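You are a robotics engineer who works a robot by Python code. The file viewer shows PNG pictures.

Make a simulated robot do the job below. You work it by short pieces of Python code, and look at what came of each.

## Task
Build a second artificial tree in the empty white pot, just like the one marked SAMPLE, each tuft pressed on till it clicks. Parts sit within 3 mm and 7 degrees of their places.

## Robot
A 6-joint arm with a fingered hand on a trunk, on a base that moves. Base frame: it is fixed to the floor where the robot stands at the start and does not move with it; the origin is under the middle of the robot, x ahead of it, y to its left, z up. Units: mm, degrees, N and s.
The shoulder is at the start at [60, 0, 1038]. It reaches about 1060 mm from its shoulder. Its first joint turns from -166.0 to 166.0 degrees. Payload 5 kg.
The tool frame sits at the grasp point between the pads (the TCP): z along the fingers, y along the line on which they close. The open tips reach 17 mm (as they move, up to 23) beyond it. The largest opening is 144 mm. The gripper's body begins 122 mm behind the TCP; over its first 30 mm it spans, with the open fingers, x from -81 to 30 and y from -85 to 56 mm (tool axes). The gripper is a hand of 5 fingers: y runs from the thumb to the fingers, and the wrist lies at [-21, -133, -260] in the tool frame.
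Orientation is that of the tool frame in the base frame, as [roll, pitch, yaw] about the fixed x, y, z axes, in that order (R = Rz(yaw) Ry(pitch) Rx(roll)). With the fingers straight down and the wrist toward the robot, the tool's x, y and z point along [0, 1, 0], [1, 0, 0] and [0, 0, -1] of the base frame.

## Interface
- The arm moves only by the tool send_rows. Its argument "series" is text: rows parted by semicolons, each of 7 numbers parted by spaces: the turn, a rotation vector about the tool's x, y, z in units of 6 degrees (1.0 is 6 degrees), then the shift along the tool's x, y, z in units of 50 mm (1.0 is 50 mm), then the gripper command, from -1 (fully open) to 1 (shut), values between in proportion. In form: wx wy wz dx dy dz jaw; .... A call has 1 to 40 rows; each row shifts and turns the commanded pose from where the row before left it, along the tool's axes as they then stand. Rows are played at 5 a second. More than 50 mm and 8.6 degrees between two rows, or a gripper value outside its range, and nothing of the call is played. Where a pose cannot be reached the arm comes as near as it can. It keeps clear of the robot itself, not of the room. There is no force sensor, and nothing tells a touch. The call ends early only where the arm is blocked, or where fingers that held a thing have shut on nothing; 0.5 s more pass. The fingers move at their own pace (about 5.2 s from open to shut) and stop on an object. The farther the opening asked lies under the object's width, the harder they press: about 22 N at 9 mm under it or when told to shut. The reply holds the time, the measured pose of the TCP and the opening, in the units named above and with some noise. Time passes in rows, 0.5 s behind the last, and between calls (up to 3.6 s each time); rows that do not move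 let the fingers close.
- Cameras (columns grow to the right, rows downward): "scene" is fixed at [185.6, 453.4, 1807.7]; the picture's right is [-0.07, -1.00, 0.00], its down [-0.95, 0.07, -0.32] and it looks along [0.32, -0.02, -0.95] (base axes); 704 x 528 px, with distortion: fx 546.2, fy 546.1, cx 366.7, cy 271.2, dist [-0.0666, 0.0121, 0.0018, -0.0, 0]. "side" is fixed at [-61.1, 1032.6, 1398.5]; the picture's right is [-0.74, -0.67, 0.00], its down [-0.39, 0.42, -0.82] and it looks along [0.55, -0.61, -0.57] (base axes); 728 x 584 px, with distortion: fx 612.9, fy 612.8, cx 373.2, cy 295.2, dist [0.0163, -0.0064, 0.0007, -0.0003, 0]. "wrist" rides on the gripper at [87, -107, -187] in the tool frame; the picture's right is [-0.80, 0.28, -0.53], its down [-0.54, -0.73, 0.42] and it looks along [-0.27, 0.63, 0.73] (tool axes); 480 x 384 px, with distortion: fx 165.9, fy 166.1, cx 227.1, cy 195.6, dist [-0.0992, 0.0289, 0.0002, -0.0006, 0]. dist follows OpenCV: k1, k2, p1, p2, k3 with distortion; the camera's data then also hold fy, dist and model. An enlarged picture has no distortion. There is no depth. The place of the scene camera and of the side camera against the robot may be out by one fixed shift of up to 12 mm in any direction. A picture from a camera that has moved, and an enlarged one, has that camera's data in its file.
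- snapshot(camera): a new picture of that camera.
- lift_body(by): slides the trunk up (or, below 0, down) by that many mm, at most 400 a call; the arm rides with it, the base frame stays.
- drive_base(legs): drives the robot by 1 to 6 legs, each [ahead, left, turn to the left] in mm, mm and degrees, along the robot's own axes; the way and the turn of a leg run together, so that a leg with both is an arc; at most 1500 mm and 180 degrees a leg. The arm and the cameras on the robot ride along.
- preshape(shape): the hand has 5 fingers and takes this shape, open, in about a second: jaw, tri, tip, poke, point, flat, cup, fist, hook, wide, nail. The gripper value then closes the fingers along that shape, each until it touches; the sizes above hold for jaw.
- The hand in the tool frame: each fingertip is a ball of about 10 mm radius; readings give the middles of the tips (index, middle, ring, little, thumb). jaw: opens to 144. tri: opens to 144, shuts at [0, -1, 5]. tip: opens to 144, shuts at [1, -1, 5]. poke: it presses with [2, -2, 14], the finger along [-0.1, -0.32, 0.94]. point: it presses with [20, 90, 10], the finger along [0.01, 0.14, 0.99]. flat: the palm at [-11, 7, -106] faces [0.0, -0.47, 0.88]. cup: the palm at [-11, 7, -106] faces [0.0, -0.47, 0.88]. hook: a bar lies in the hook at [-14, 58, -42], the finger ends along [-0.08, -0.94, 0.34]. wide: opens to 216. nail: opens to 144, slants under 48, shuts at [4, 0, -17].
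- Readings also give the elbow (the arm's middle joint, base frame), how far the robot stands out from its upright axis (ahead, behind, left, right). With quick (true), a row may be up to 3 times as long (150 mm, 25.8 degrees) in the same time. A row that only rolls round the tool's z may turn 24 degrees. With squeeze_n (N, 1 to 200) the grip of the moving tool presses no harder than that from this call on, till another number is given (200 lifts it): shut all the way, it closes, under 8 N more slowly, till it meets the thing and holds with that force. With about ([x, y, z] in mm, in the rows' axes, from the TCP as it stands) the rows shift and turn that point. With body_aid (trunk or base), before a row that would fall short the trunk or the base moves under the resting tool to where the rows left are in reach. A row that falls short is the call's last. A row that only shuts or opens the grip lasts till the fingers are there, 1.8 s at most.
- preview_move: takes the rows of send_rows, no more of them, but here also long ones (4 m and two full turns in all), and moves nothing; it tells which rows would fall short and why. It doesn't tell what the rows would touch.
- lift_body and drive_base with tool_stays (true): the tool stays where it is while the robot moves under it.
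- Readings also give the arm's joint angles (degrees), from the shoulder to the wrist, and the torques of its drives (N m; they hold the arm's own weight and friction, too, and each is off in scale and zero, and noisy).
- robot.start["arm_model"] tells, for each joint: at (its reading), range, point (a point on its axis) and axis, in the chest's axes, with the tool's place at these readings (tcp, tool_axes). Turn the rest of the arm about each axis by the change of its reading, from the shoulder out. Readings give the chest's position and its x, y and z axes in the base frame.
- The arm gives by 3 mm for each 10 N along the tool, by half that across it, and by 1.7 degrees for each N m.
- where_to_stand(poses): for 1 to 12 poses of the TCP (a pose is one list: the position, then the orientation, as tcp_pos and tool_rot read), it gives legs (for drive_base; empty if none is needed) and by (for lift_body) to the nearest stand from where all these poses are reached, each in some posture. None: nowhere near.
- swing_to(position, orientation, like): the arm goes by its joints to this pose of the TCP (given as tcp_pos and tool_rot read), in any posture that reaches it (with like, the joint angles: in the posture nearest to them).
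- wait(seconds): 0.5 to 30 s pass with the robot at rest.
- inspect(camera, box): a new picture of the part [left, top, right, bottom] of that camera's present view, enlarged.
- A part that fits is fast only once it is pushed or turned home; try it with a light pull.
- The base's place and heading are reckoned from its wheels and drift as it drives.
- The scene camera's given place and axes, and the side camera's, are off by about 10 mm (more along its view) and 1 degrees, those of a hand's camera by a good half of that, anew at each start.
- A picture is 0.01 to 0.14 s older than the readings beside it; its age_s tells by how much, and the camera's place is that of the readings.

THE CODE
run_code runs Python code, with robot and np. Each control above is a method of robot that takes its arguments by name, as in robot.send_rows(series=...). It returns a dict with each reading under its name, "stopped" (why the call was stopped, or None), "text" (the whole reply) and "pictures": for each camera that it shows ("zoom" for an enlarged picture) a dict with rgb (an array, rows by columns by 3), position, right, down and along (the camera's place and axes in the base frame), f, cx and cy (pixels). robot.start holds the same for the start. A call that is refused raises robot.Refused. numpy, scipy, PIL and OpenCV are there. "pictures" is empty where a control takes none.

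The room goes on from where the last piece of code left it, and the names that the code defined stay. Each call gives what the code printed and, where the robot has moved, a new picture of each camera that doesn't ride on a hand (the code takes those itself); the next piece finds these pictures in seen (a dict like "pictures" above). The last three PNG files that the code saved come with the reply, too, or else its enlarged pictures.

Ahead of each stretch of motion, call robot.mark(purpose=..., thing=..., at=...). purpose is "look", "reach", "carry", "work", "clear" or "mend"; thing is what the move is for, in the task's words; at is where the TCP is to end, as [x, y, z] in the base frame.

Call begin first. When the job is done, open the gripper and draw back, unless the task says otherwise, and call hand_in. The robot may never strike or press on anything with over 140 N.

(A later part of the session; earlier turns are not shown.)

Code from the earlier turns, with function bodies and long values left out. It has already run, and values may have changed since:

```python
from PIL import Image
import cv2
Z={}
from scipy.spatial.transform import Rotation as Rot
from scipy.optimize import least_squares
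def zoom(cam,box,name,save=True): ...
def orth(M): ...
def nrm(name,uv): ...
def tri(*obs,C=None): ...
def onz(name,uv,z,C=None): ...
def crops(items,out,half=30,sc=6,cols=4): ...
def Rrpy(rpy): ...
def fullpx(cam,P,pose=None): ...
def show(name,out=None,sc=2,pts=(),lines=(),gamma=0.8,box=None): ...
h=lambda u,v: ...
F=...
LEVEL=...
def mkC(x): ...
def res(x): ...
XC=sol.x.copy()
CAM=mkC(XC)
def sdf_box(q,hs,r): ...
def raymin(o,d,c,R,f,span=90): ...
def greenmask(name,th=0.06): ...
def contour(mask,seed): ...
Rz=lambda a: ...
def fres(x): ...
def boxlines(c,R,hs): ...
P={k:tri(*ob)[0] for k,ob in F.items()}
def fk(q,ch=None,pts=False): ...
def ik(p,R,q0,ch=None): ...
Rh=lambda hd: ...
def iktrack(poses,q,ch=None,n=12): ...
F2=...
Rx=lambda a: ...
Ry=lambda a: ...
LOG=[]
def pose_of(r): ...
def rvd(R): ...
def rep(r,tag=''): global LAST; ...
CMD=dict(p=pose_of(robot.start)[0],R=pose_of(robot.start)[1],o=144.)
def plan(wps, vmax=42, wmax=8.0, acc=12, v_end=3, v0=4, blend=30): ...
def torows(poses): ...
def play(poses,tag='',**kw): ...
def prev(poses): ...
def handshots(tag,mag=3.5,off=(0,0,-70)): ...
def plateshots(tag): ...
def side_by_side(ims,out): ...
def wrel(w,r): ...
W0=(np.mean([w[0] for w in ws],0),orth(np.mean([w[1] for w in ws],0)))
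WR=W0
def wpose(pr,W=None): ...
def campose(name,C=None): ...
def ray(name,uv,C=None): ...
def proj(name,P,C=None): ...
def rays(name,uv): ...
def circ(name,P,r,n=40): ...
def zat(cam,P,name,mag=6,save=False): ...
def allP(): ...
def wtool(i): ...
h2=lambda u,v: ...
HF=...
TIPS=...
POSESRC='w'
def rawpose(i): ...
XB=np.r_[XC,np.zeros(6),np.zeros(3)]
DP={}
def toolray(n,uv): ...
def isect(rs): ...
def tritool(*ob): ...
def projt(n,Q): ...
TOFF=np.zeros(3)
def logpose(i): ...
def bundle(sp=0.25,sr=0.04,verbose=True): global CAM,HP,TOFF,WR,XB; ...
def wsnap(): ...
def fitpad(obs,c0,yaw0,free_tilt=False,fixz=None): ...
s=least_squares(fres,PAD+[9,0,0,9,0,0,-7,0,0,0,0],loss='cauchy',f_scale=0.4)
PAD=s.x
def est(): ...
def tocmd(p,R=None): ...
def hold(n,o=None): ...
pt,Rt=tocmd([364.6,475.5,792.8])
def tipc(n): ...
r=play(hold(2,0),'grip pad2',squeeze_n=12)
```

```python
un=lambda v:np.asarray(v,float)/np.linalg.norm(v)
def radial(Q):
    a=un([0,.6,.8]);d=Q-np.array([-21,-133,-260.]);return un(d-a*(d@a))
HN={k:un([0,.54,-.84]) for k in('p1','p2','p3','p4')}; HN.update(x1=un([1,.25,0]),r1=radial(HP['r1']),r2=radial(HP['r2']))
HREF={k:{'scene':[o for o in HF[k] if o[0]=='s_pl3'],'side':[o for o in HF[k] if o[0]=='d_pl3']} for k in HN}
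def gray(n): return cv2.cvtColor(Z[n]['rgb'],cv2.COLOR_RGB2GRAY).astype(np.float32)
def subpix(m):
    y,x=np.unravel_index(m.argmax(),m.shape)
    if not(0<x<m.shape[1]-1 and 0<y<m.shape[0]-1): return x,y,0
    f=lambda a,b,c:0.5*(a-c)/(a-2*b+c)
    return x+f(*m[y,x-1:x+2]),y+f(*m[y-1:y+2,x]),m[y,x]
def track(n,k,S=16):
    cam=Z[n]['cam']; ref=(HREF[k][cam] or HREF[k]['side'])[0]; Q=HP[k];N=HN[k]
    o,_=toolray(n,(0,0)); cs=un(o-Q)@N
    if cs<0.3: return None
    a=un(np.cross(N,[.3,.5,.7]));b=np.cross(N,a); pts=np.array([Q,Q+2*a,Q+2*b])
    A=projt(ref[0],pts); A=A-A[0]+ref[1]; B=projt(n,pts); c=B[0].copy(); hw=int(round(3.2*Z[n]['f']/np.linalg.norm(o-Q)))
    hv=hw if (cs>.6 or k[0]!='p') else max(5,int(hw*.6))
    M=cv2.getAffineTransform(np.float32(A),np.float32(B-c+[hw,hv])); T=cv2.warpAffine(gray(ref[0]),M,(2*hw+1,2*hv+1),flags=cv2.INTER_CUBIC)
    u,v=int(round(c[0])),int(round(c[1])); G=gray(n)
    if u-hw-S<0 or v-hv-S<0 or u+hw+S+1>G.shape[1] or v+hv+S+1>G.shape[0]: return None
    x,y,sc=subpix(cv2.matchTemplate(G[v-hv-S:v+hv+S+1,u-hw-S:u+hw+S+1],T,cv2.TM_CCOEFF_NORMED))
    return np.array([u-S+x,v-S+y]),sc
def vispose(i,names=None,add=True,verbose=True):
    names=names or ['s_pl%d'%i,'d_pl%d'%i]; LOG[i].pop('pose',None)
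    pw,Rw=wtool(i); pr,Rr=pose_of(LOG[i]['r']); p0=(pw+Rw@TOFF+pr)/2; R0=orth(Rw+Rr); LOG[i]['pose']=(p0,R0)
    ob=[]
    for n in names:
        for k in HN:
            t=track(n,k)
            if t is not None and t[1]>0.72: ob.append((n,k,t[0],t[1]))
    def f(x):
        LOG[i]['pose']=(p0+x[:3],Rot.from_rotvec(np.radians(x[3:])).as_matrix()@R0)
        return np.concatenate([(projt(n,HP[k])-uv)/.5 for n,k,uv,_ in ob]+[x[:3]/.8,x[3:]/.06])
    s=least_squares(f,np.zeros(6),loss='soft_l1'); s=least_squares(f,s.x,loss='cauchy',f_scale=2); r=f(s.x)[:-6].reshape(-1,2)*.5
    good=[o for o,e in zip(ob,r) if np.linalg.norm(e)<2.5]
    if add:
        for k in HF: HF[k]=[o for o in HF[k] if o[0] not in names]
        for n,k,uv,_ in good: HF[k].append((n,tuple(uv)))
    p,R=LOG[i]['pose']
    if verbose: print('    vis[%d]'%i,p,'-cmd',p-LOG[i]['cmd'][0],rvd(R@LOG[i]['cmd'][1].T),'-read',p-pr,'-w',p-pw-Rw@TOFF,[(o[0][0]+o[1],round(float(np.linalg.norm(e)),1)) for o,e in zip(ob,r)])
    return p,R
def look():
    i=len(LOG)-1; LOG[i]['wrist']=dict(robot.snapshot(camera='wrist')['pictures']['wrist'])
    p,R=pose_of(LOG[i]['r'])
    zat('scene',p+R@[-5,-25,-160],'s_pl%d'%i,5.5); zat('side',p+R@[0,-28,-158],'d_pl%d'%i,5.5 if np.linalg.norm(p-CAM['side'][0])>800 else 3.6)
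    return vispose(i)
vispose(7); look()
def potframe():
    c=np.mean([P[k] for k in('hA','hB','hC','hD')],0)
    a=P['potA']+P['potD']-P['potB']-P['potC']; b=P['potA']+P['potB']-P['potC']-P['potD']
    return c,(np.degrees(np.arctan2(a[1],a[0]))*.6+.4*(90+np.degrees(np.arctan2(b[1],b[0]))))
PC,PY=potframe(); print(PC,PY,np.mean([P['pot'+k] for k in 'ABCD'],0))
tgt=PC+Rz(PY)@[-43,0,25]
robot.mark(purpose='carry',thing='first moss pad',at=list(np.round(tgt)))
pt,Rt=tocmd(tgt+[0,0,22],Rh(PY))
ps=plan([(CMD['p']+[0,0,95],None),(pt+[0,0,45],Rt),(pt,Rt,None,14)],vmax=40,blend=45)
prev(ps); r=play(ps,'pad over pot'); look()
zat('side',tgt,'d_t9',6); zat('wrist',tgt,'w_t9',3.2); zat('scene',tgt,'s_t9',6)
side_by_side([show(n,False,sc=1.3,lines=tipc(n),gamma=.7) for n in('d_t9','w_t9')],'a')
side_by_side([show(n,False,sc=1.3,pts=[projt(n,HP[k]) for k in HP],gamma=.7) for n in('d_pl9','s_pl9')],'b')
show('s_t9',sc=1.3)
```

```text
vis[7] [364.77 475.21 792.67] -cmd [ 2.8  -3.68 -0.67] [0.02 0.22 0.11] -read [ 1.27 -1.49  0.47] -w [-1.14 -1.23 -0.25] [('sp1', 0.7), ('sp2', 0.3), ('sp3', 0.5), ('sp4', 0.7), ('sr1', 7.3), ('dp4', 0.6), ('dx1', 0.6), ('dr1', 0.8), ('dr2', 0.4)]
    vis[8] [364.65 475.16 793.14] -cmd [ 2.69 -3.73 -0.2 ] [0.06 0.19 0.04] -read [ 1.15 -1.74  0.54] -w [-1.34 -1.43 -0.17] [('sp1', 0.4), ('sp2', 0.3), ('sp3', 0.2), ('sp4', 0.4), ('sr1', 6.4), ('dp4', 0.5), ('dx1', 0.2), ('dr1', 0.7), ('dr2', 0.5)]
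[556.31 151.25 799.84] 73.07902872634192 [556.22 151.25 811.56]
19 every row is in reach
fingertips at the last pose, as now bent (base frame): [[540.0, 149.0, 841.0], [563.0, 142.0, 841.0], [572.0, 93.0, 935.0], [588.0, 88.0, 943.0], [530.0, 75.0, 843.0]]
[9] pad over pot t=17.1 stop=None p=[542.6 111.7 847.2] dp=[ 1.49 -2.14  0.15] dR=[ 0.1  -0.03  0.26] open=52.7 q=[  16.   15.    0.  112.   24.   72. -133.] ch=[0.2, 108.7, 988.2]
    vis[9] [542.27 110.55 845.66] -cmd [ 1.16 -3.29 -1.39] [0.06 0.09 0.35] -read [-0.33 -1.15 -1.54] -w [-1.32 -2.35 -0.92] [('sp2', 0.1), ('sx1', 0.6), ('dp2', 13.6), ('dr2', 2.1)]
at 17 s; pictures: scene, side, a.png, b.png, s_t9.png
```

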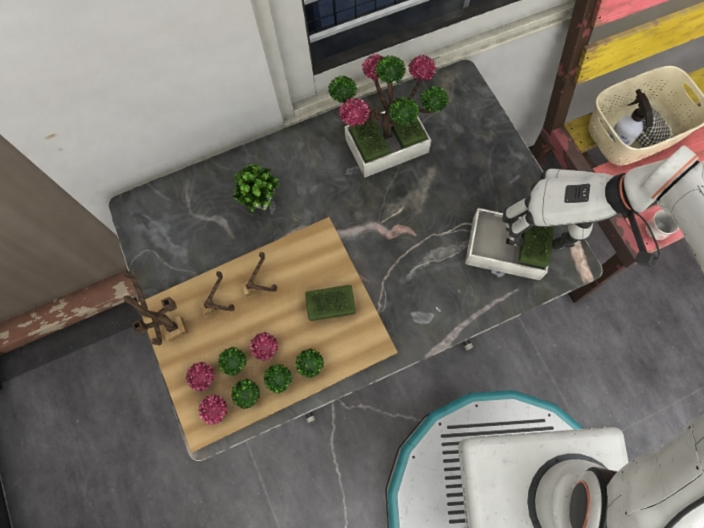

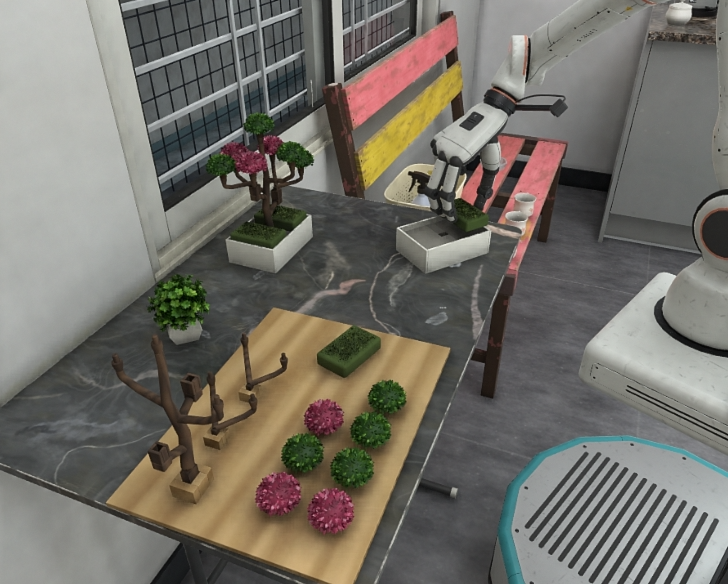

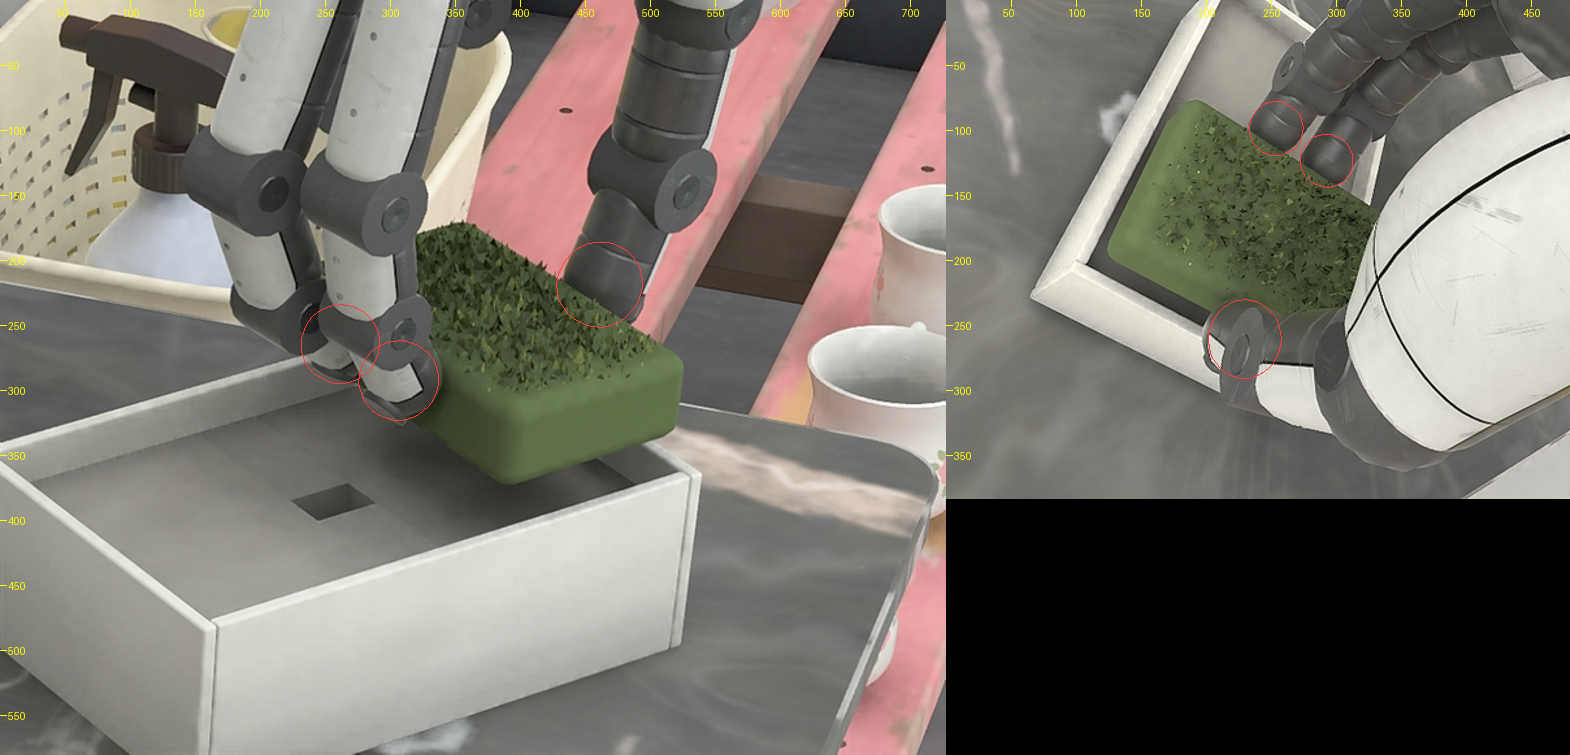

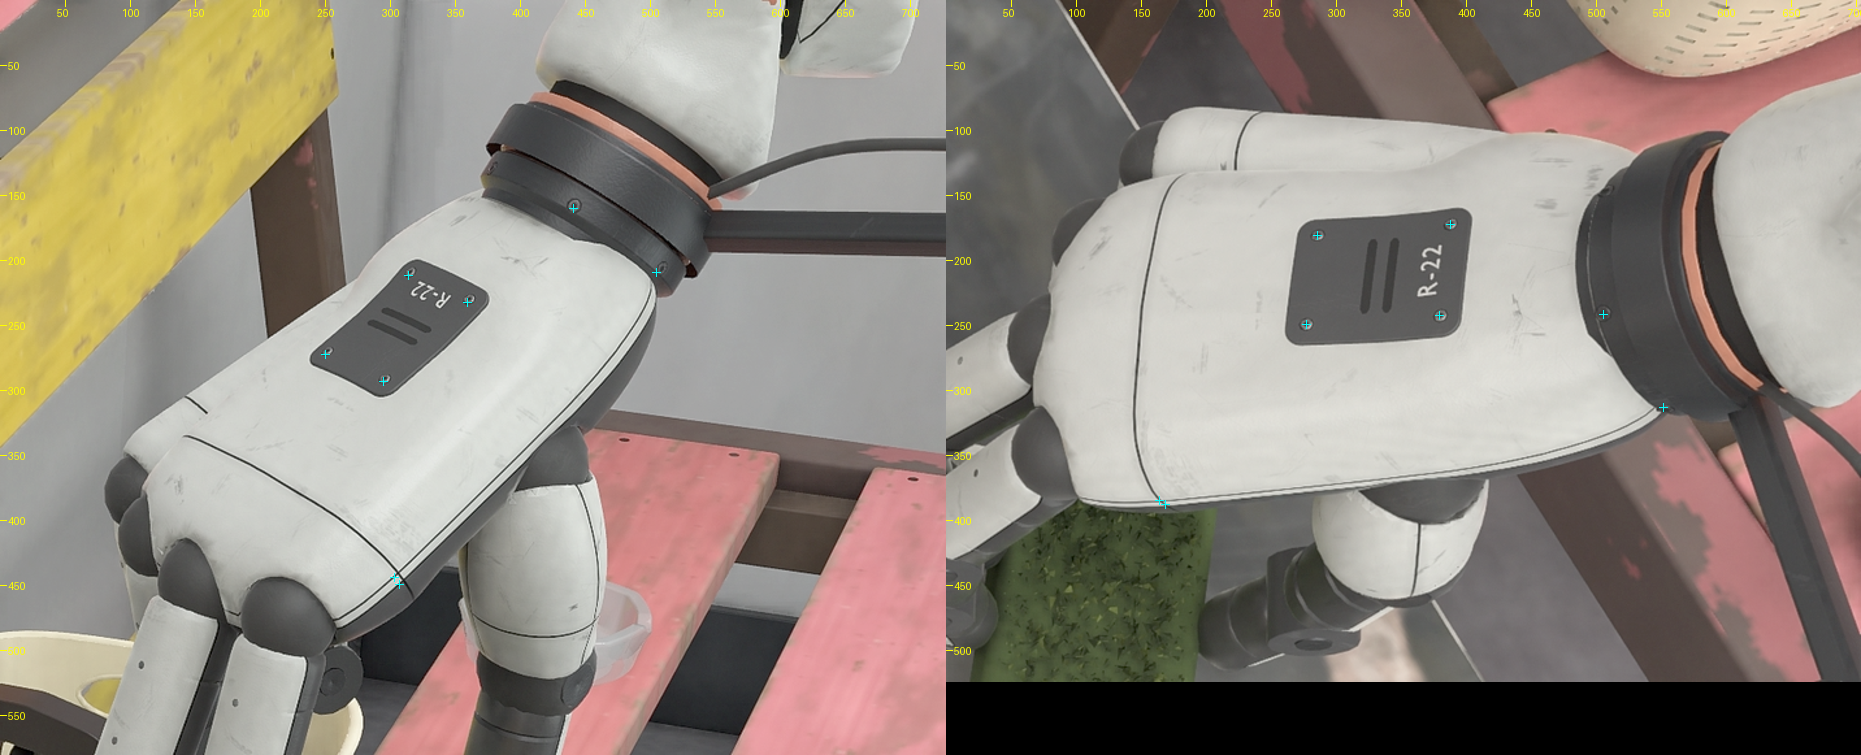

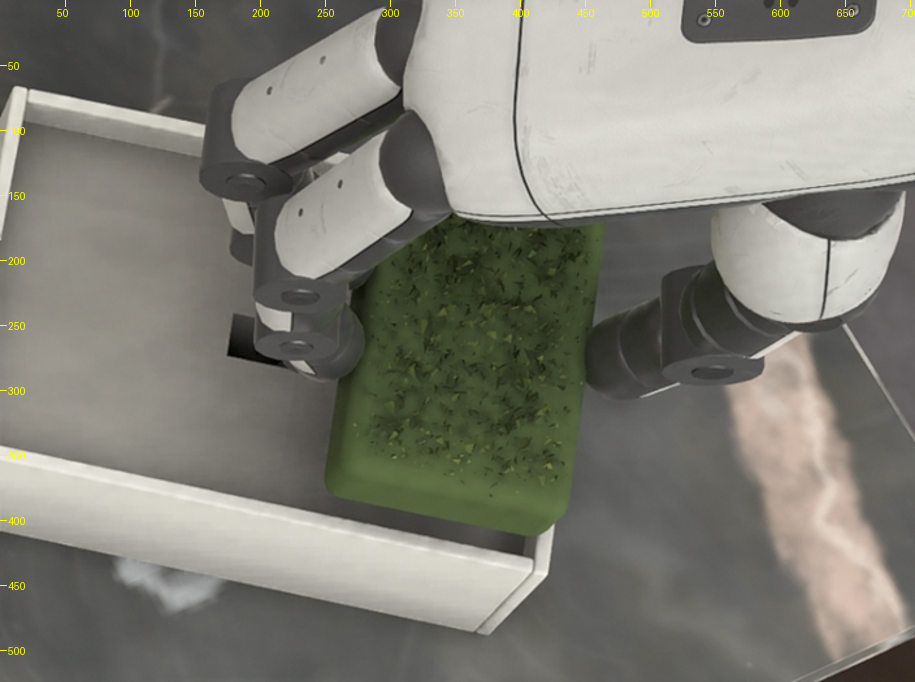

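```python
for k in HF: HF[k]=[o for o in HF[k] if not o[0].endswith(('7','8','9'))]
NP_=un(np.cross(HP['p2']-HP['p4'],HP['p1']-HP['p3'])); NP_*=np.sign(-NP_[2])
cen=np.mean([HP['p%d'%i] for i in(1,2,3,4)],0)
QF={'q%d'%i:HP['p%d'%i]+un(HP['p%d'%i]-cen)*2.5 for i in(1,2,3,4)}
def onplate(uv):
    o,d=toolray('s_pl3',uv); return o+d*((cen-o)@NP_)/(d@NP_)
QF['slot']=onplate((372,263)); QF['text']=onplate((385,291))
QW=dict(q1=(5,5),q2=(5,5),q3=(5,5),q4=(5,5),slot=(12,4.5),text=(8.5,3.5))
EA=un(HP['p2']-HP['p1']);EB=np.cross(NP_,EA); RES=0.15
def rect(n,Q,wa,wb):
    ga,gb=np.meshgrid(np.arange(-int(wa/RES),int(wa/RES)+1)*RES,np.arange(-int(wb/RES),int(wb/RES)+1)*RES)
    uv=projt(n,Q+ga[...,None]*EA+gb[...,None]*EB).astype(np.float32)
    return cv2.remap(gray(n),uv[...,0],uv[...,1],cv2.INTER_CUBIC)
QT={k:rect('s_pl3',QF[k],*QW[k]) for k in QF}
for k in QF: HP[k]=QF[k]; HF[k]=[]
track_old=track
def track(n,k,S=4.5):
    if k not in QF: return track_old(n,k,10)
    Q=HP[k]; o,_=toolray(n,(0,0))
    if un(o-Q)@NP_<0.3: return None
    I=rect(n,Q,QW[k][0]+S,QW[k][1]+S); m=cv2.matchTemplate(I,QT[k],cv2.TM_CCOEFF_NORMED); x,y,sc=subpix(m)
    return projt(n,Q+(x-(m.shape[1]-1)/2)*RES*EA+(y-(m.shape[0]-1)/2)*RES*EB),(sc if k[0]!='q' else (sc if sc>.9 else 0))
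GC=np.array([450,400,850.]); G=(np.zeros(3),np.eye(3))
def c2w(p,R): return G[1]@(p-GC)+GC+G[0],G[1]@R
def w2c(p,R): return G[1].T@(np.asarray(p,float)-GC-G[0])+GC,G[1].T@R
G=(np.array([2.7,-3.5,-.6]),Rot.from_rotvec(np.radians([0,.15,0])).as_matrix())
def vispose(i,names=None,add=True,verbose=True,sp=1.0,sr=0.1):
    names=names or [n for n in('s_pl%d'%i,'d_pl%d'%i) if n in Z]
    p0,R0=c2w(*LOG[i]['cmd'][:2]); LOG[i]['pose']=(p0,R0)
    for rep_ in range(2):
        ob=[]
        for n in names:
            for k in list(QF)+(['x1','r1','r2'] if n[0]=='d' else []):
                t=track(n,k)
                if t is not None and t[1]>0.72: ob.append((n,k,t[0],t[1]))
        def f(x):
            LOG[i]['pose']=(p0+x[:3],Rot.from_rotvec(np.radians(x[3:])).as_matrix()@R0)
            return np.concatenate([(projt(n,HP[k])-uv)/.5 for n,k,uv,_ in ob]+[x[:3]/sp,x[3:]/sr])
        def g(x):
            r=f(x); r[:-6]=np.sign(r[:-6])*np.sqrt(2*(np.sqrt(1+r[:-6]**2)-1)); return r
        s=least_squares(g,np.zeros(6)); r=f(s.x)[:-6].reshape(-1,2)*.5
    if add:
        for k in list(QF)+['x1','r1','r2']:
            if i>3 or k in QF: HF[k]=[o for o in HF[k] if o[0] not in names]+[(o[0],tuple(o[2])) for o,e in zip(ob,r) if o[1]==k and np.linalg.norm(e)<4]
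    if verbose: print('    vis[%d]'%i,LOG[i]['pose'][0],'-pred',s.x,' '.join('%s%s:%.1f'%(o[0][0],o[1],np.linalg.norm(e)) for o,e in zip(ob,r)) if verbose is True else len(ob))
    return LOG[i]['pose']
for i in(2,3,7,8,9): vispose(i)
def bundle(sp=0.5,sr=0.08,verbose=True):
    global XB,HP
    hn={n for ob in HF.values() for n,_ in ob}|{n for ob in F.values() for n,_ in ob if n[0]=='w'}|{n for n,_,_ in TIPS}
    logs=sorted({Z[n]['log'] for n in hn}); fk_=list(F); hk=list(HF); nl=len(logs)
    O=[(0,j,n,uv,.7) for j,k in enumerate(fk_) for n,uv in F[k]]+[(1,j,n,uv,.7) for j,k in enumerate(hk) for n,uv in HF[k]]+[(2,i,n,uv,2.) for n,i,uv in TIPS]
    typ=np.array([o[0] for o in O]);idx=np.array([o[1] for o in O]);cam=np.array([('scene','side','wrist').index(Z[o[2]]['cam']) for o in O])
    li=np.array([logs.index(Z[o[2]]['log']) if (o[0]>0 or o[2][0]=='w') else 0 for o in O]);N=np.array([nrm(o[2],o[3]) for o in O]);Wt=np.array([Z[o[2]]['f']/o[4] for o in O])
    tipP=np.array([LOG[Z[o[2]]['log']]['r']['fingertips'][o[1]] if o[0]==2 else [0,0,0] for o in O],float)
    cp=np.array([LOG[i]['cmd'][0] for i in logs]);cR=np.array([LOG[i]['cmd'][1] for i in logs]); loose=np.array([LOG[i].get('loose',1) for i in logs])
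    def res(x,final=False):
        global CAM,WR,G
        C=mkC(x); W=(W0[0]+x[15:18],W0[1]@Rot.from_rotvec(np.radians(x[18:21])).as_matrix().T); GR=Rot.from_rotvec(np.radians([x[21],x[22],0])).as_matrix()
        d=x[24:24+6*nl].reshape(-1,6); pp=(cp-GC)@GR.T+GC+G[0]+d[:,:3]; RR=Rot.from_rotvec(np.radians(d[:,3:])).as_matrix()@GR@cR
        X=x[24+6*nl:].reshape(-1,3); XF,XH=X[:len(fk_)],X[len(fk_):]
        Q=tipP.copy();Q[typ==0]=XF[idx[typ==0]];Q[typ==1]=XH[idx[typ==1]]
        m=typ>0;Q[m]=np.einsum('nij,nj->ni',RR[li[m]],Q[m])+pp[li[m]]
        pos=np.where((cam==0)[:,None],C['scene'][0],C['side'][0]);Rc=np.where((cam==0)[:,None,None],C['scene'][1],C['side'][1])
        m=cam==2;pos[m]=pp[li[m]]+RR[li[m]]@W[0];Rc[m]=W[1]@RR[li[m]].transpose(0,2,1)
        q=np.einsum('nij,nj->ni',Rc,Q-pos);e=(q[:,:2]/q[:,2:]-N)*Wt[:,None];r=[e.ravel()];Pp=dict(zip(fk_,XF))
        for L in LEVEL:
            z=np.array([Pp[k][2] for k in L]);r.append((z-z.mean())/.3)
        for a in('potD','potC','smA','smD','smC','tbNL'): r.append((Pp[a]-Pp[a+'b'])[:2]/.4)
        r+=[np.r_[x[0:3]/7,x[3:6]/.6,x[6:9]/7,x[9:12]/.6,x[12:15]/6,x[15:18]/4,x[18:21]/.4,x[21:24]/.2],(d/([sp]*3+[sr]*3)/loose[:,None]).ravel()]
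        if final:
            CAM,WR,G=C,W,(G[0],GR)
            for j,i in enumerate(logs): LOG[i]['pose']=(pp[j],RR[j]);DP[i]=d[j].copy()
            en=np.linalg.norm(e,axis=1)
            if verbose: print([((fk_,hk,range(5))[typ[i]][idx[i]],O[i][2],round(float(en[i]),1)) for i in np.argsort(-en)[:10]])
        return np.concatenate(r)
    x0=np.concatenate([XB]+[DP.get(i,np.zeros(6)) for i in logs]+[tri(*F[k])[0] for k in fk_]+[HP[k] for k in hk])
    s=least_squares(res,x0,loss='soft_l1',f_scale=1.5,x_scale='jac',max_nfev=25); r=res(s.x,True); XB=s.x[:24].copy()
    HP=dict(zip(hk,s.x[24+6*nl:].reshape(-1,3)[len(fk_):])); P.update({k:tri(*ob)[0] for k,ob in {**F,**F2}.items()})
    print('cost',round(s.cost,1),'n',len(r),XB)
    if verbose:
        for i in logs: print(i,DP[i])
XB[21:24]=[0,.15,0]
F['potC'].append(('w_t9',((1030-946)/1.3-.1,297/1.3-.1)))
bundle(); PC,PY=potframe(); print(PC,PY); print(HP)
def padobs(n,c):
    m=greenmask(n,0.08); ct=contour(m,proj(n,c)); H_,W_=m.shape
    return (n,ct[(ct[:,0]>1)&(ct[:,1]>1)&(ct[:,0]<W_-2)&(ct[:,1]<H_-2)][::3])
s=least_squares(fres,PAD,loss='cauchy',f_scale=0.4); PAD=s.x; print(PAD)
c0=logpose(9)[0]-[0,0,13]
ob=[padobs(n,c0) for n in('d_t9','s_t9','w_t9')]
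c,Rp=fitpad(ob,c0,PY-90,True); print('in pot frame',(c-PC)@Rz(PY),rvd(Rp@Rz(PY-90).T))
side_by_side([show(n,False,sc=1,lines=boxlines(c,Rp,PAD[7:10]),pts=o[::4]) for n,o in ob],'a')
```

```text
vis[2] [ 67.03 641.1  936.31] -pred [0. 0. 0. 0. 0. 0.] 
    vis[3] [359.2  473.25 834.56] -pred [-0.06  0.25 -0.08  0.01 -0.01  0.02] sq1:0.0 sq2:0.0 sq3:0.0 sq4:0.1 sslot:0.0 stext:0.0 dx1:0.3 dr1:0.1 dr2:0.3
    vis[7] [364.9  475.09 792.73] -pred [ 0.38 -0.3  -0.25 -0.03  0.04  0.13] sq1:0.3 sq2:0.3 sq3:0.3 sq4:0.5 sslot:0.3 stext:0.3 dx1:0.9 dr1:1.1 dr2:0.7
    vis[8] [364.77 475.02 793.19] -pred [ 0.25 -0.37  0.21  0.01  0.01  0.09] sq1:0.2 sq2:0.2 sq3:0.2 sq4:0.3 sslot:0.2 stext:0.2 dx1:0.3 dr1:0.8 dr2:0.5
    vis[9] [541.91 110.88 846.1 ] -pred [-1.89  0.53 -0.11 -0.02 -0.09  0.02] sq1:1.0 sq2:0.6 sq3:0.9 sq4:1.6 sslot:0.8 stext:2.2 dq1:2.9 dq2:0.2 dq3:0.6 dslot:0.4 dtext:2.8 dr2:3.3
[('potC', 'w_t9', 41.7), ('q1', 'd_pl9', 3.5), ('potC', 'd_pot', 2.2), (0, 'w_tips3', 2.0), ('potDb', 'd_pot', 2.0), ('smD', 's_smp_pot', 1.9), ('q1', 's_pl9', 1.7), ('potD', 'd_pot', 1.6), ('b2far', 'w_br3', 1.6), ('b1NR', 'w_br3', 1.6)]
cost 144.4 n 430 [-5.57  1.53  7.96  0.43  0.05  0.43 -1.19  1.1  -2.85 -0.05 -0.04  0.49 -5.17  1.97  2.76 -1.6   8.15  6.37  0.25  0.03 -0.08  0.11 -0.1  -0.  ]
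2 [-0.29  0.61 -0.85 -0.04 -0.04 -0.02]
3 [-0.34  0.06  0.17 -0.02  0.12 -0.04]
7 [ 0.31 -0.47  0.06  0.    0.06  0.05]
8 [ 0.18 -0.59  0.49  0.03  0.03  0.02]
9 [ 0.16  0.35 -0.09  0.28 -0.07 -0.02]
[559.58 150.09 797.32] 73.67473779649771
{'p1': array([  -6.42,   -0.69, -159.86]), 'p2': array([ -30.54,   -0.6 , -159.81]), 'p3': array([ -30.42,  -26.06, -176.61]), 'p4': array([  -6.45,  -26.2 , -176.33]), 'x1': array([  28.96,   17.76, -123.32]), 'x2': array([  28.5 ,   15.72, -120.91]), 'r1': array([  -4.65,  -55.49, -196.06]), 'r2': array([   5.43,  -77.2 , -178.45]), 'q1': array([  -4.8 ,    1.12, -157.77]), 'q2': array([ -32.2 ,    1.3 , -157.89]), 'q3': array([ -32.02,  -27.39, -176.84]), 'q4': array([  -4.94,  -27.45, -175.93]), 'slot': array([ -18.52,  -14.11, -168.12]), 'text': array([ -18.39,  -23.34, -174.86])}
[461.3  518.36 -84.68 366.   473.57 -71.44 778.06  46.56  28.61  12.06   5.2 ]
pad [544.28 108.59 830.95 -16.42  -0.45  -0.46] med 0.58 inl 328 646
in pot frame [-44.13   3.01  33.63] [-0.44 -0.46 -0.09]
at 17 s; pictures: a.png
```

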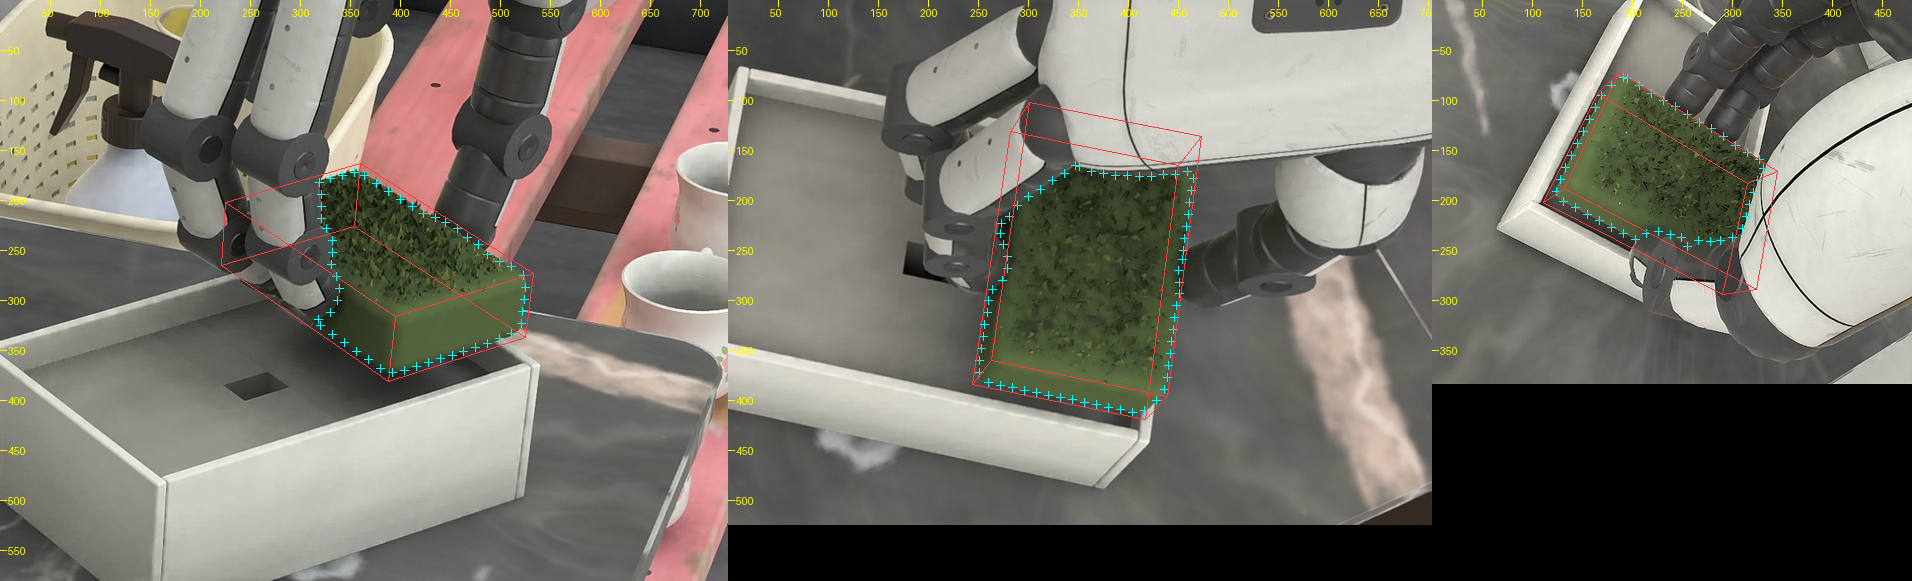

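```python
F['potCb'].append(F['potC'].pop())
bundle(); PC,PY=potframe(); print(PC,PY,np.linalg.norm(P['potA']-P['potB']),np.linalg.norm(P['potA']-P['potD']))
s=least_squares(fres,PAD,loss='cauchy',f_scale=0.4); PAD=s.x; print(PAD)
for sel in(ob,ob[:2]):
    c,Rp=fitpad(sel,c0,PY-90,True); print('in pot frame',(c-PC)@Rz(PY),rvd(Rp@Rz(PY-90).T))
cpad9=c
SC=(P['smA']+P['smC'])/2; SC[2]=PC[2]; SY=np.degrees(np.arctan2(*(P['smD']-P['smC'])[[1,0]]))
for sg in(-1,1):
    cc=SC+Rz(SY)@[sg*43,0,12]
    c_,R_=fitpad([padobs(n,cc+Rz(SY)@[0,25,8]) for n in('s_smp_pot','d_smp_pot')],cc,SY-90); print('sample',(c_-SC)@Rz(SY),rvd(R_@Rz(SY-90).T))
```

```text
[('q1', 'd_pl9', 3.1), ('potDb', 'd_pot', 1.8), ('smD', 's_smp_pot', 1.8), ('b2near', 'w_br3', 1.5), ('b1NR', 'w_br3', 1.4), (0, 'd_tips3', 1.4), ('potDb', 's_pot', 1.3), ('b1far', 'w_br3', 1.3), ('tbNLb', 's_trunk2', 1.3), ('b1NR', 's_br', 1.3)]
cost 46.9 n 430 [-3.88 -0.68  8.56  0.61  0.17  0.59 -2.16  1.93 -2.86 -0.06 -0.05  0.57 -4.79  0.91  3.   -1.62  6.88  5.3   0.23  0.26 -0.15  0.03 -0.11 -0.  ]
2 [-0.45  0.39 -0.45 -0.03 -0.06 -0.02]
3 [ 0.05  0.01  0.22 -0.02  0.01 -0.05]
7 [ 0.29 -0.32  0.16  0.    0.05  0.04]
8 [ 0.16 -0.43  0.59  0.03  0.02  0.01]
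9 [-0.06  0.33 -0.58  0.01  0.01  0.01]
[559.53 151.78 798.6 ] 73.46176709003467 155.06006034068113 106.06385438058467
[460.98 519.17 -84.56 365.86 474.17 -71.33 779.04  46.55  28.6   12.1    5.25]
pad [544.45 110.03 831.8  -16.21  -0.42  -0.26] med 0.34 inl 416 646
in pot frame [-44.31   2.57  33.2 ] [-0.42 -0.26  0.33]
pad [544.5  110.12 831.92 -16.25  -0.45  -0.29] med 0.27 inl 309 468
in pot frame [-44.22   2.55  33.32] [-0.45 -0.29  0.29]
pad [836.13 340.64 810.66  19.64   0.     0.  ] med 5.86 inl 210 742
sample [-43.38  -2.03  12.06] [ 0.    0.   -0.33]
pad [801.19 422.06 820.05  20.14   0.     0.  ] med 1.74 inl 285 680
sample [45.07  3.01 21.45] [0.   0.   0.17]
at 17 s; pictures: none, as the robot has not moved
```

```python
for sg in(-1,1):
    cc=SC+Rz(SY)@[sg*43,0,12.1]; obs_=[]
    for n in('s_smp_pot','d_smp_pot'):
        n,uv=padobs(n,cc+Rz(SY)@[0,25,8]); e=raymin(*rays(n,uv),cc,Rz(SY-90),lambda q:sdf_box(q,PAD[7:10],PAD[10])); obs_.append((n,uv[np.abs(e)<3]))
    c_,R_=fitpad(obs_,cc,SY-90); print('sample',(c_-SC)@Rz(SY),rvd(R_@Rz(SY-90).T))
d=PC+Rz(PY)@[-43,0,12.1]-cpad9; print(d)
Rn=Rot.from_rotvec(np.radians([.3,.2,-.3])).as_matrix()@CMD['R']
r=play(plan([(CMD['p']+[d[0],d[1],-6],Rn),(CMD['p']+d,Rn)],vmax=6,wmax=2,acc=3,v0=2,v_end=1.5,blend=3),'pad down'); look(); print(r['joint torques'],LOG[9]['r']['joint torques'])
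ns=[zat(cm,tgt,pre+'t10',mg) for cm,pre,mg in(('side','d_',6),('scene','s_',6),('wrist','w_',3.2))]
c0=logpose(10)[0]-[0,0,13]; ob=[padobs(n,c0) for n in('d_t10','s_t10','w_t10')]
c,Rp=fitpad(ob,c0,PY-90,True); print('in pot frame',(c-PC)@Rz(PY),rvd(Rp@Rz(PY-90).T))
side_by_side([show(n,False,sc=1,lines=boxlines(c,Rp,PAD[7:10]),pts=[P['pot'+k] for k in('A','B','C','D','Cb','Db')]) for n,o in ob],'a')
```

```text
pad [835.98 340.67 810.67  19.79   0.     0.  ] med 0.33 inl 210 301
sample [-43.31  -1.9   12.07] [ 0.    0.   -0.18]
pad [805.12 421.11 810.88  20.25   0.     0.  ] med 0.23 inl 230 310
sample [42.84 -0.37 12.28] [0.   0.   0.28]
[  2.79   0.44 -21.22]
[10] pad down t=18.4 stop=None p=[543.5 112.  826.3] dp=[-0.4  -2.28  0.48] dR=[-0.21  0.09 -0.04] open=52.7 q=[  16.   17.    0.  112.   26.   69. -134.] ch=[0.3, 108.6, 988.2]
    vis[10] [544.92 111.85 825.07] -pred [-1.72  1.05 -0.19 -0.07 -0.05  0.04] sq1:1.0 sq2:0.7 sq3:0.7 sq4:0.5 sslot:0.0 stext:0.0 dq1:1.2 dq2:0.8 dq3:0.5 dslot:0.8 dtext:1.0 dr2:0.5
[0.32, -23.86, 0.61, -12.86, 1.53, 1.59, 0.22] [-0.62, -22.71, 0.63, -13.6, 1.57, 1.48, 0.29]
pad [547.45 110.49 811.4  -16.94  -0.36   1.74] med 0.78 inl 287 629
in pot frame [-43.02  -0.18  12.8 ] [-0.36  1.74 -0.4 ]
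at 18 s; pictures: scene, side, a.png
```

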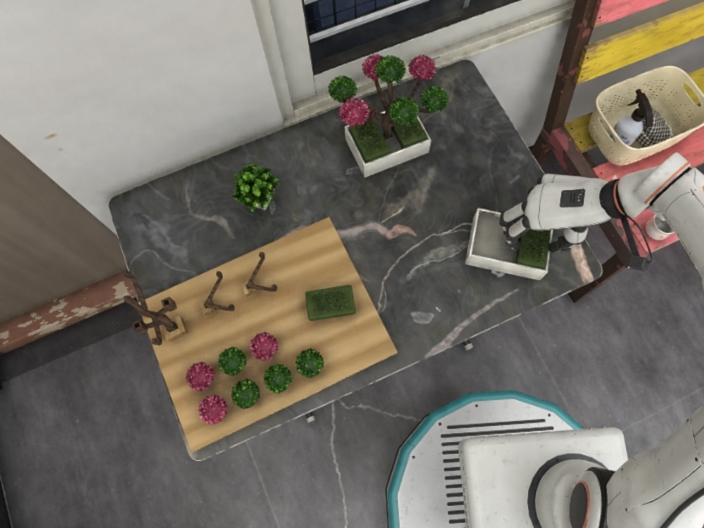

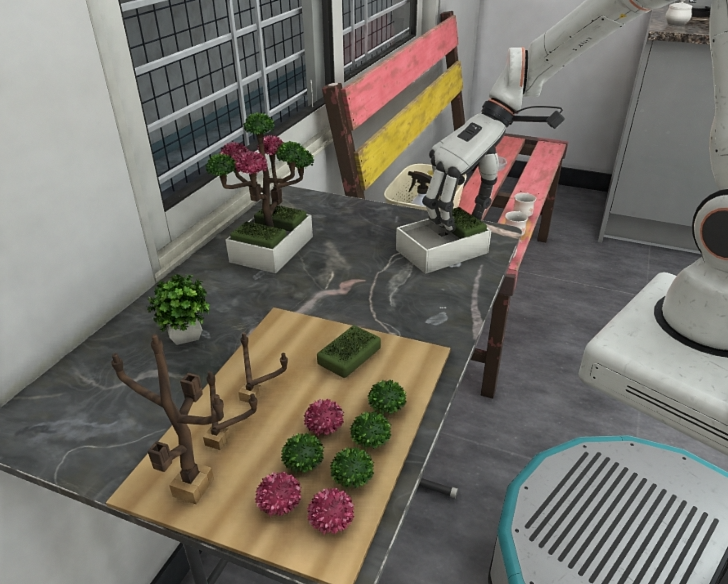

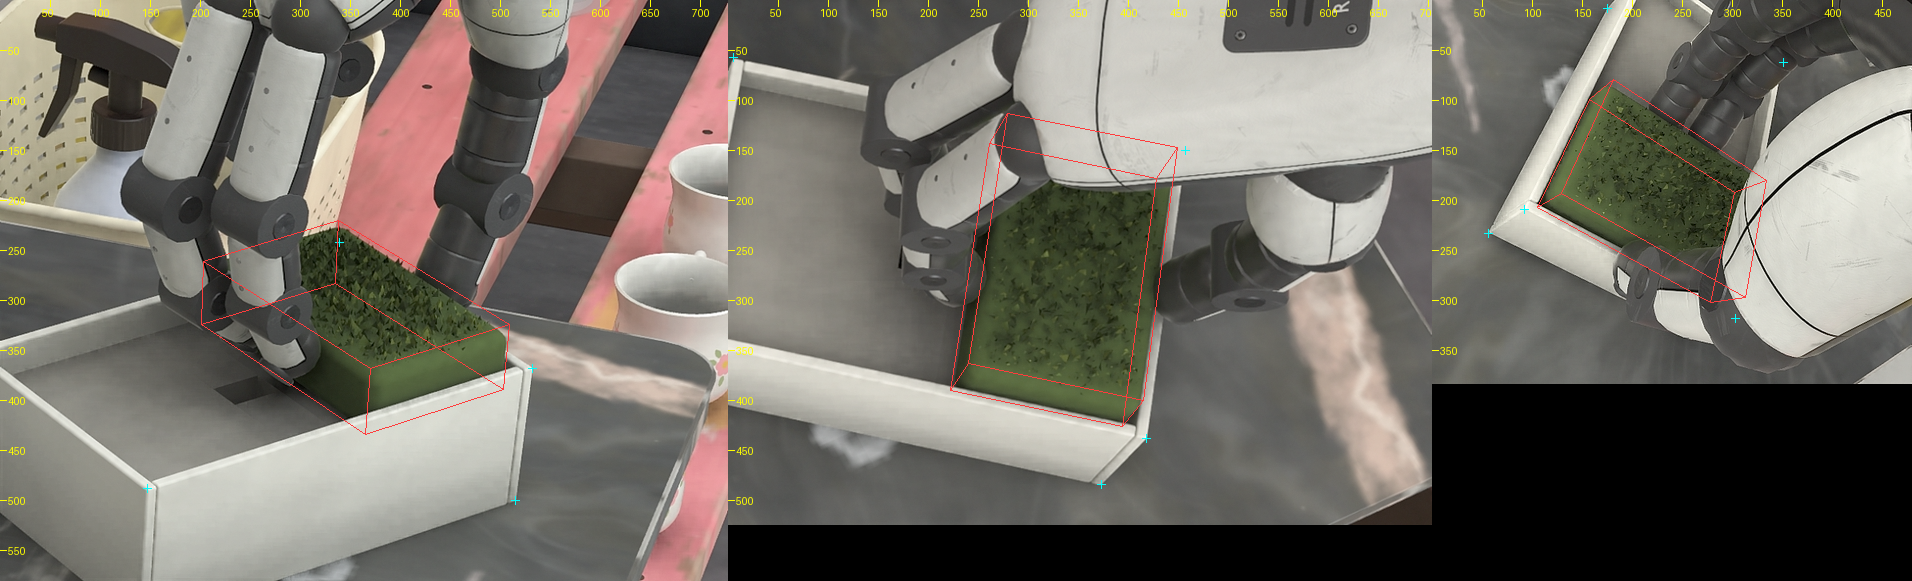

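```python
print(LOG[9]['cmd'][0],LOG[10]['cmd'][0],logpose(9)[0],logpose(10)[0],G)
sv=LOG[9]['pose']; vispose(9,add=False)
def remap_to(src,dst):
    a,b=Z[src],Z[dst]; s=b['f']/a['f']; M=np.array([[s,0,b['cx']-s*a['cx']],[0,s,b['cy']-s*a['cy']]])
    return cv2.warpAffine(a['rgb'],M,b['rgb'].shape[1::-1],flags=cv2.INTER_CUBIC)
def diffim(src,dst,sc=1.5):
    A=cv2.cvtColor(remap_to(src,dst),cv2.COLOR_RGB2GRAY)/255.;B=gray(dst)/255.
    im=Image.fromarray((np.dstack([A,B,B])**.6*255).astype(np.uint8)); return im.resize((int(im.size[0]*sc),int(im.size[1]*sc)),Image.BICUBIC)
side_by_side([diffim('w_t9','w_t10',2),diffim('s_t9','s_t10',1.4)],'a')
side_by_side([show(n,False,sc=3,pts=[projt(n,HP[k]) for k in HP],gamma=.7,box=(230,120,530,320)) for n in('s_pl9','s_pl10')],'b')
```

```text
[541.11 113.84 847.05] [543.9  114.28 825.82] [543.75 110.67 845.9 ] [544.92 111.85 825.07] (array([ 2.7, -3.5, -0.6]), array([[ 1., -0., -0.],
       [-0.,  1., -0.],
       [ 0.,  0.,  1.]]))
    vis[9] [543.85 110.57 845.86] -pred [ 0.03  0.22 -0.62 -0.02 -0.01  0.01] sq1:0.6 sq2:0.4 sq3:0.5 sq4:0.1 sslot:0.4 stext:0.5 dq1:2.2 dq2:0.2 dq3:0.6 dslot:0.0 dtext:0.2 dr2:0.2
at 18 s; pictures: a.png, b.png
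```

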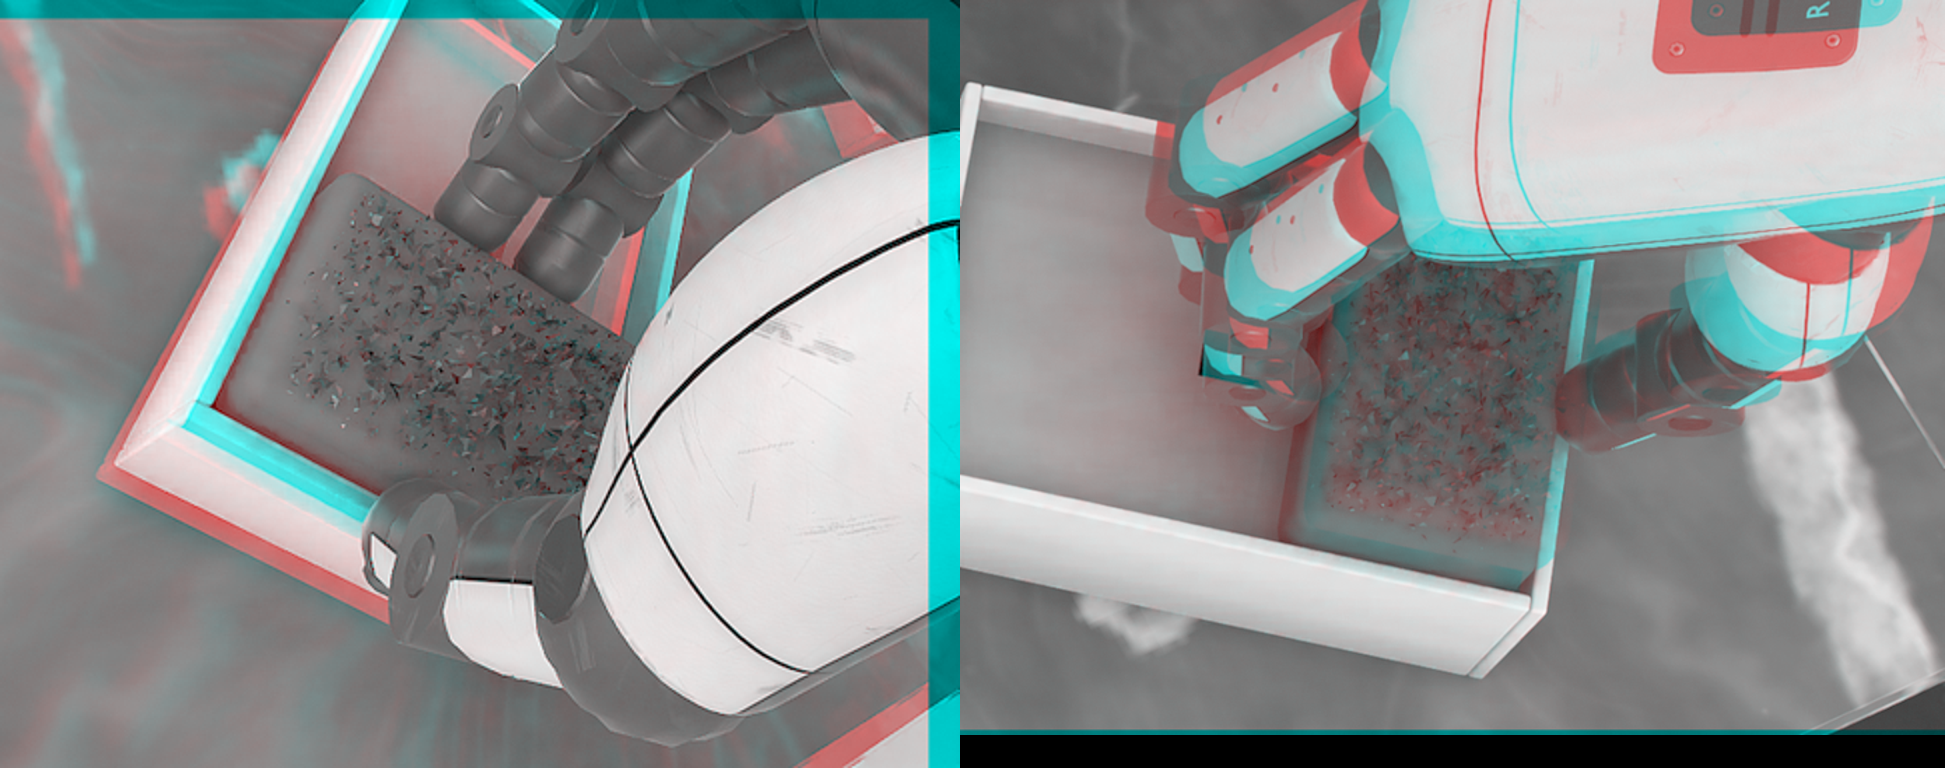

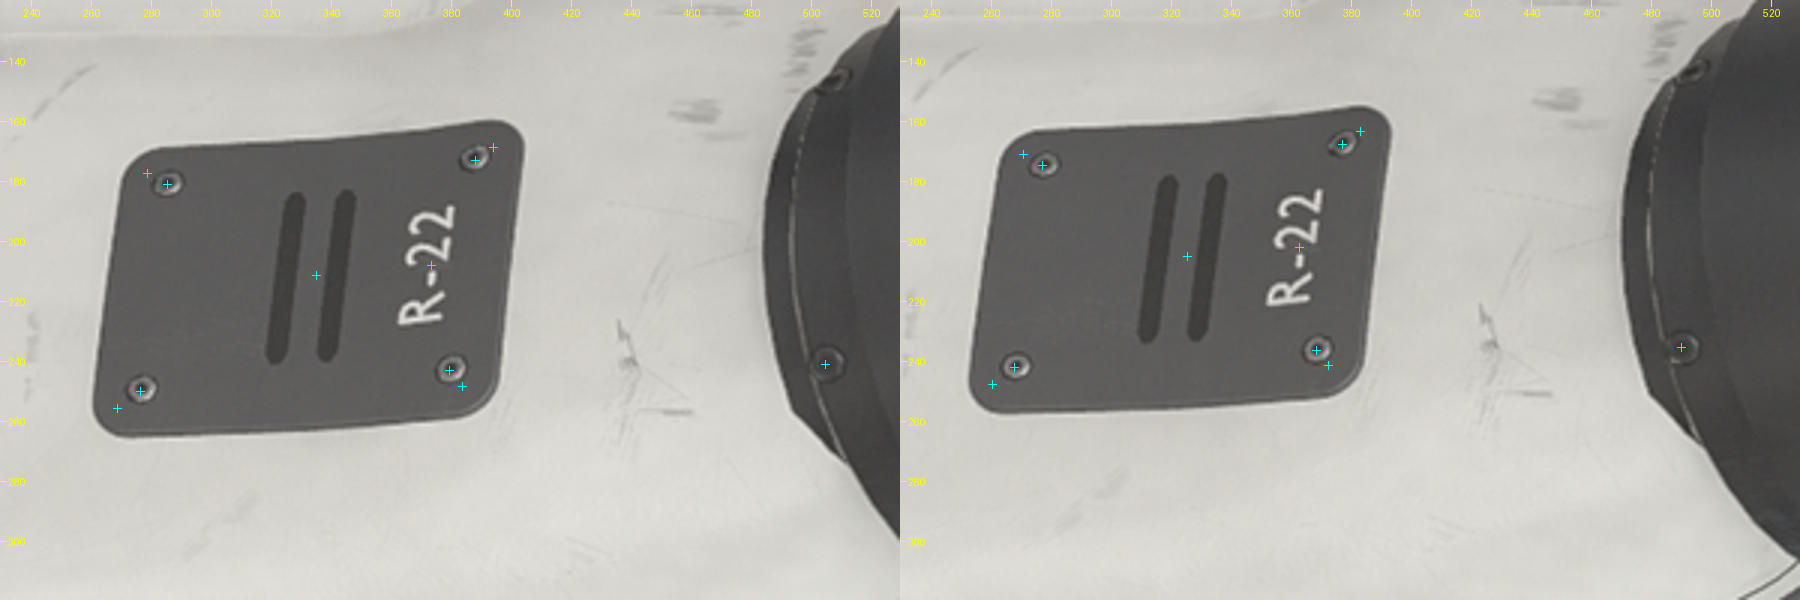

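```python
def follow(n0,n1,Q,dQ,hw=30,S=25,hv=None):
    hv=hv or hw
    a=proj(n0,Q);b=proj(n1,Q+dQ); s=Z[n1]['f']/Z[n0]['f']*((Q-campose(n0)[0])@campose(n0)[1][2])/((Q+dQ-campose(n1)[0])@campose(n1)[1][2])
    T=cv2.warpAffine(gray(n0),np.array([[s,0,hw-s*a[0]],[0,s,hv-s*a[1]]]),(2*hw+1,2*hv+1),flags=cv2.INTER_CUBIC)
    I=cv2.warpAffine(gray(n1),np.array([[1,0,hw+S-b[0]],[0,1,hv+S-b[1]]]),(2*(hw+S)+1,2*(hv+S)+1),flags=cv2.INTER_CUBIC)
    x,y,sc=subpix(cv2.matchTemplate(I,T,cv2.TM_CCOEFF_NORMED)); return b+[x-S,y-S],sc
def follow3(prs,Q,dQ,**kw):
    ob=[(b,)+follow(a,b,Q,dQ,**kw) for a,b in prs]; X,e=tri(*[o[:2] for o in ob]); print('   moved',X-Q,'err',round(e,2),'ncc',[round(float(o[2]),2) for o in ob]); return X-Q
for off in([0,22,13],[-10,5,13],[5,30,13]):
    dd=follow3([('s_t9','s_t10'),('d_t9','d_t10')],cpad9+Rz(PY)@off,d,hw=25,hv=18); print((cpad9+dd-PC)@Rz(PY))
```

```text
moved [  1.38   0.74 -20.92] err 0.1 ncc [0.81, 0.81]
[-43.11   1.43  12.41]
   moved [  1.3    0.6  -21.03] err 0.12 ncc [0.75, 0.85]
[-43.27   1.47  12.3 ]
   moved [  1.5    0.75 -20.98] err 0.12 ncc [0.84, 0.78]
[-43.07   1.32  12.35]
at 18 s; pictures: none, as the robot has not moved
```

```python
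cpad10=cpad9+[1.4,.7,-21]
d=Rz(PY)@[0.1,-1.2,-0.9]
r=play([(CMD['p']+d*[1,1,0],CMD['R'],0),(CMD['p']+d,CMD['R'],0)],'pad seat'); look(); print(r['joint torques'])
ns=[zat(cm,tgt,pre+'t11',mg) for cm,pre,mg in(('side','d_',6),('scene','s_',6),('wrist','w_',3.2))]
print(d)
dd=follow3([('s_t10','s_t11'),('d_t10','d_t11')],cpad10+Rz(PY)@[0,22,13],d,hw=25,hv=18); print((cpad10+dd-PC)@Rz(PY))
```

```text
[11] pad seat t=19.1 stop=None p=[545.2 112.1 826.5] dp=[ 0.13 -1.94  1.58] dR=[-0.33  0.02 -0.04] open=52.7 q=[  16.   17.    0.  112.   26.   69. -134.] ch=[0.2, 108.6, 988.2]
    vis[11] [546.41 111.78 824.99] -pred [-1.41  1.22  0.63 -0.1  -0.03  0.04] sq1:0.7 sq2:0.6 sq3:0.6 sq4:0.5 sslot:0.1 stext:0.1 dq1:1.3 dq2:0.6 dq3:0.5 dslot:0.6 dtext:0.7 dr2:0.8
[-0.52, -23.64, 0.61, -12.54, 1.6, 1.47, 0.23]
[ 1.18 -0.25 -0.9 ]
   moved [1.65 0.02 0.09] err 0.03 ncc [0.81, 0.79]
[-42.66  -0.18  12.41]
at 19 s; pictures: scene, side, 094_zoom.png, 095_zoom.png, 096_zoom.png
```

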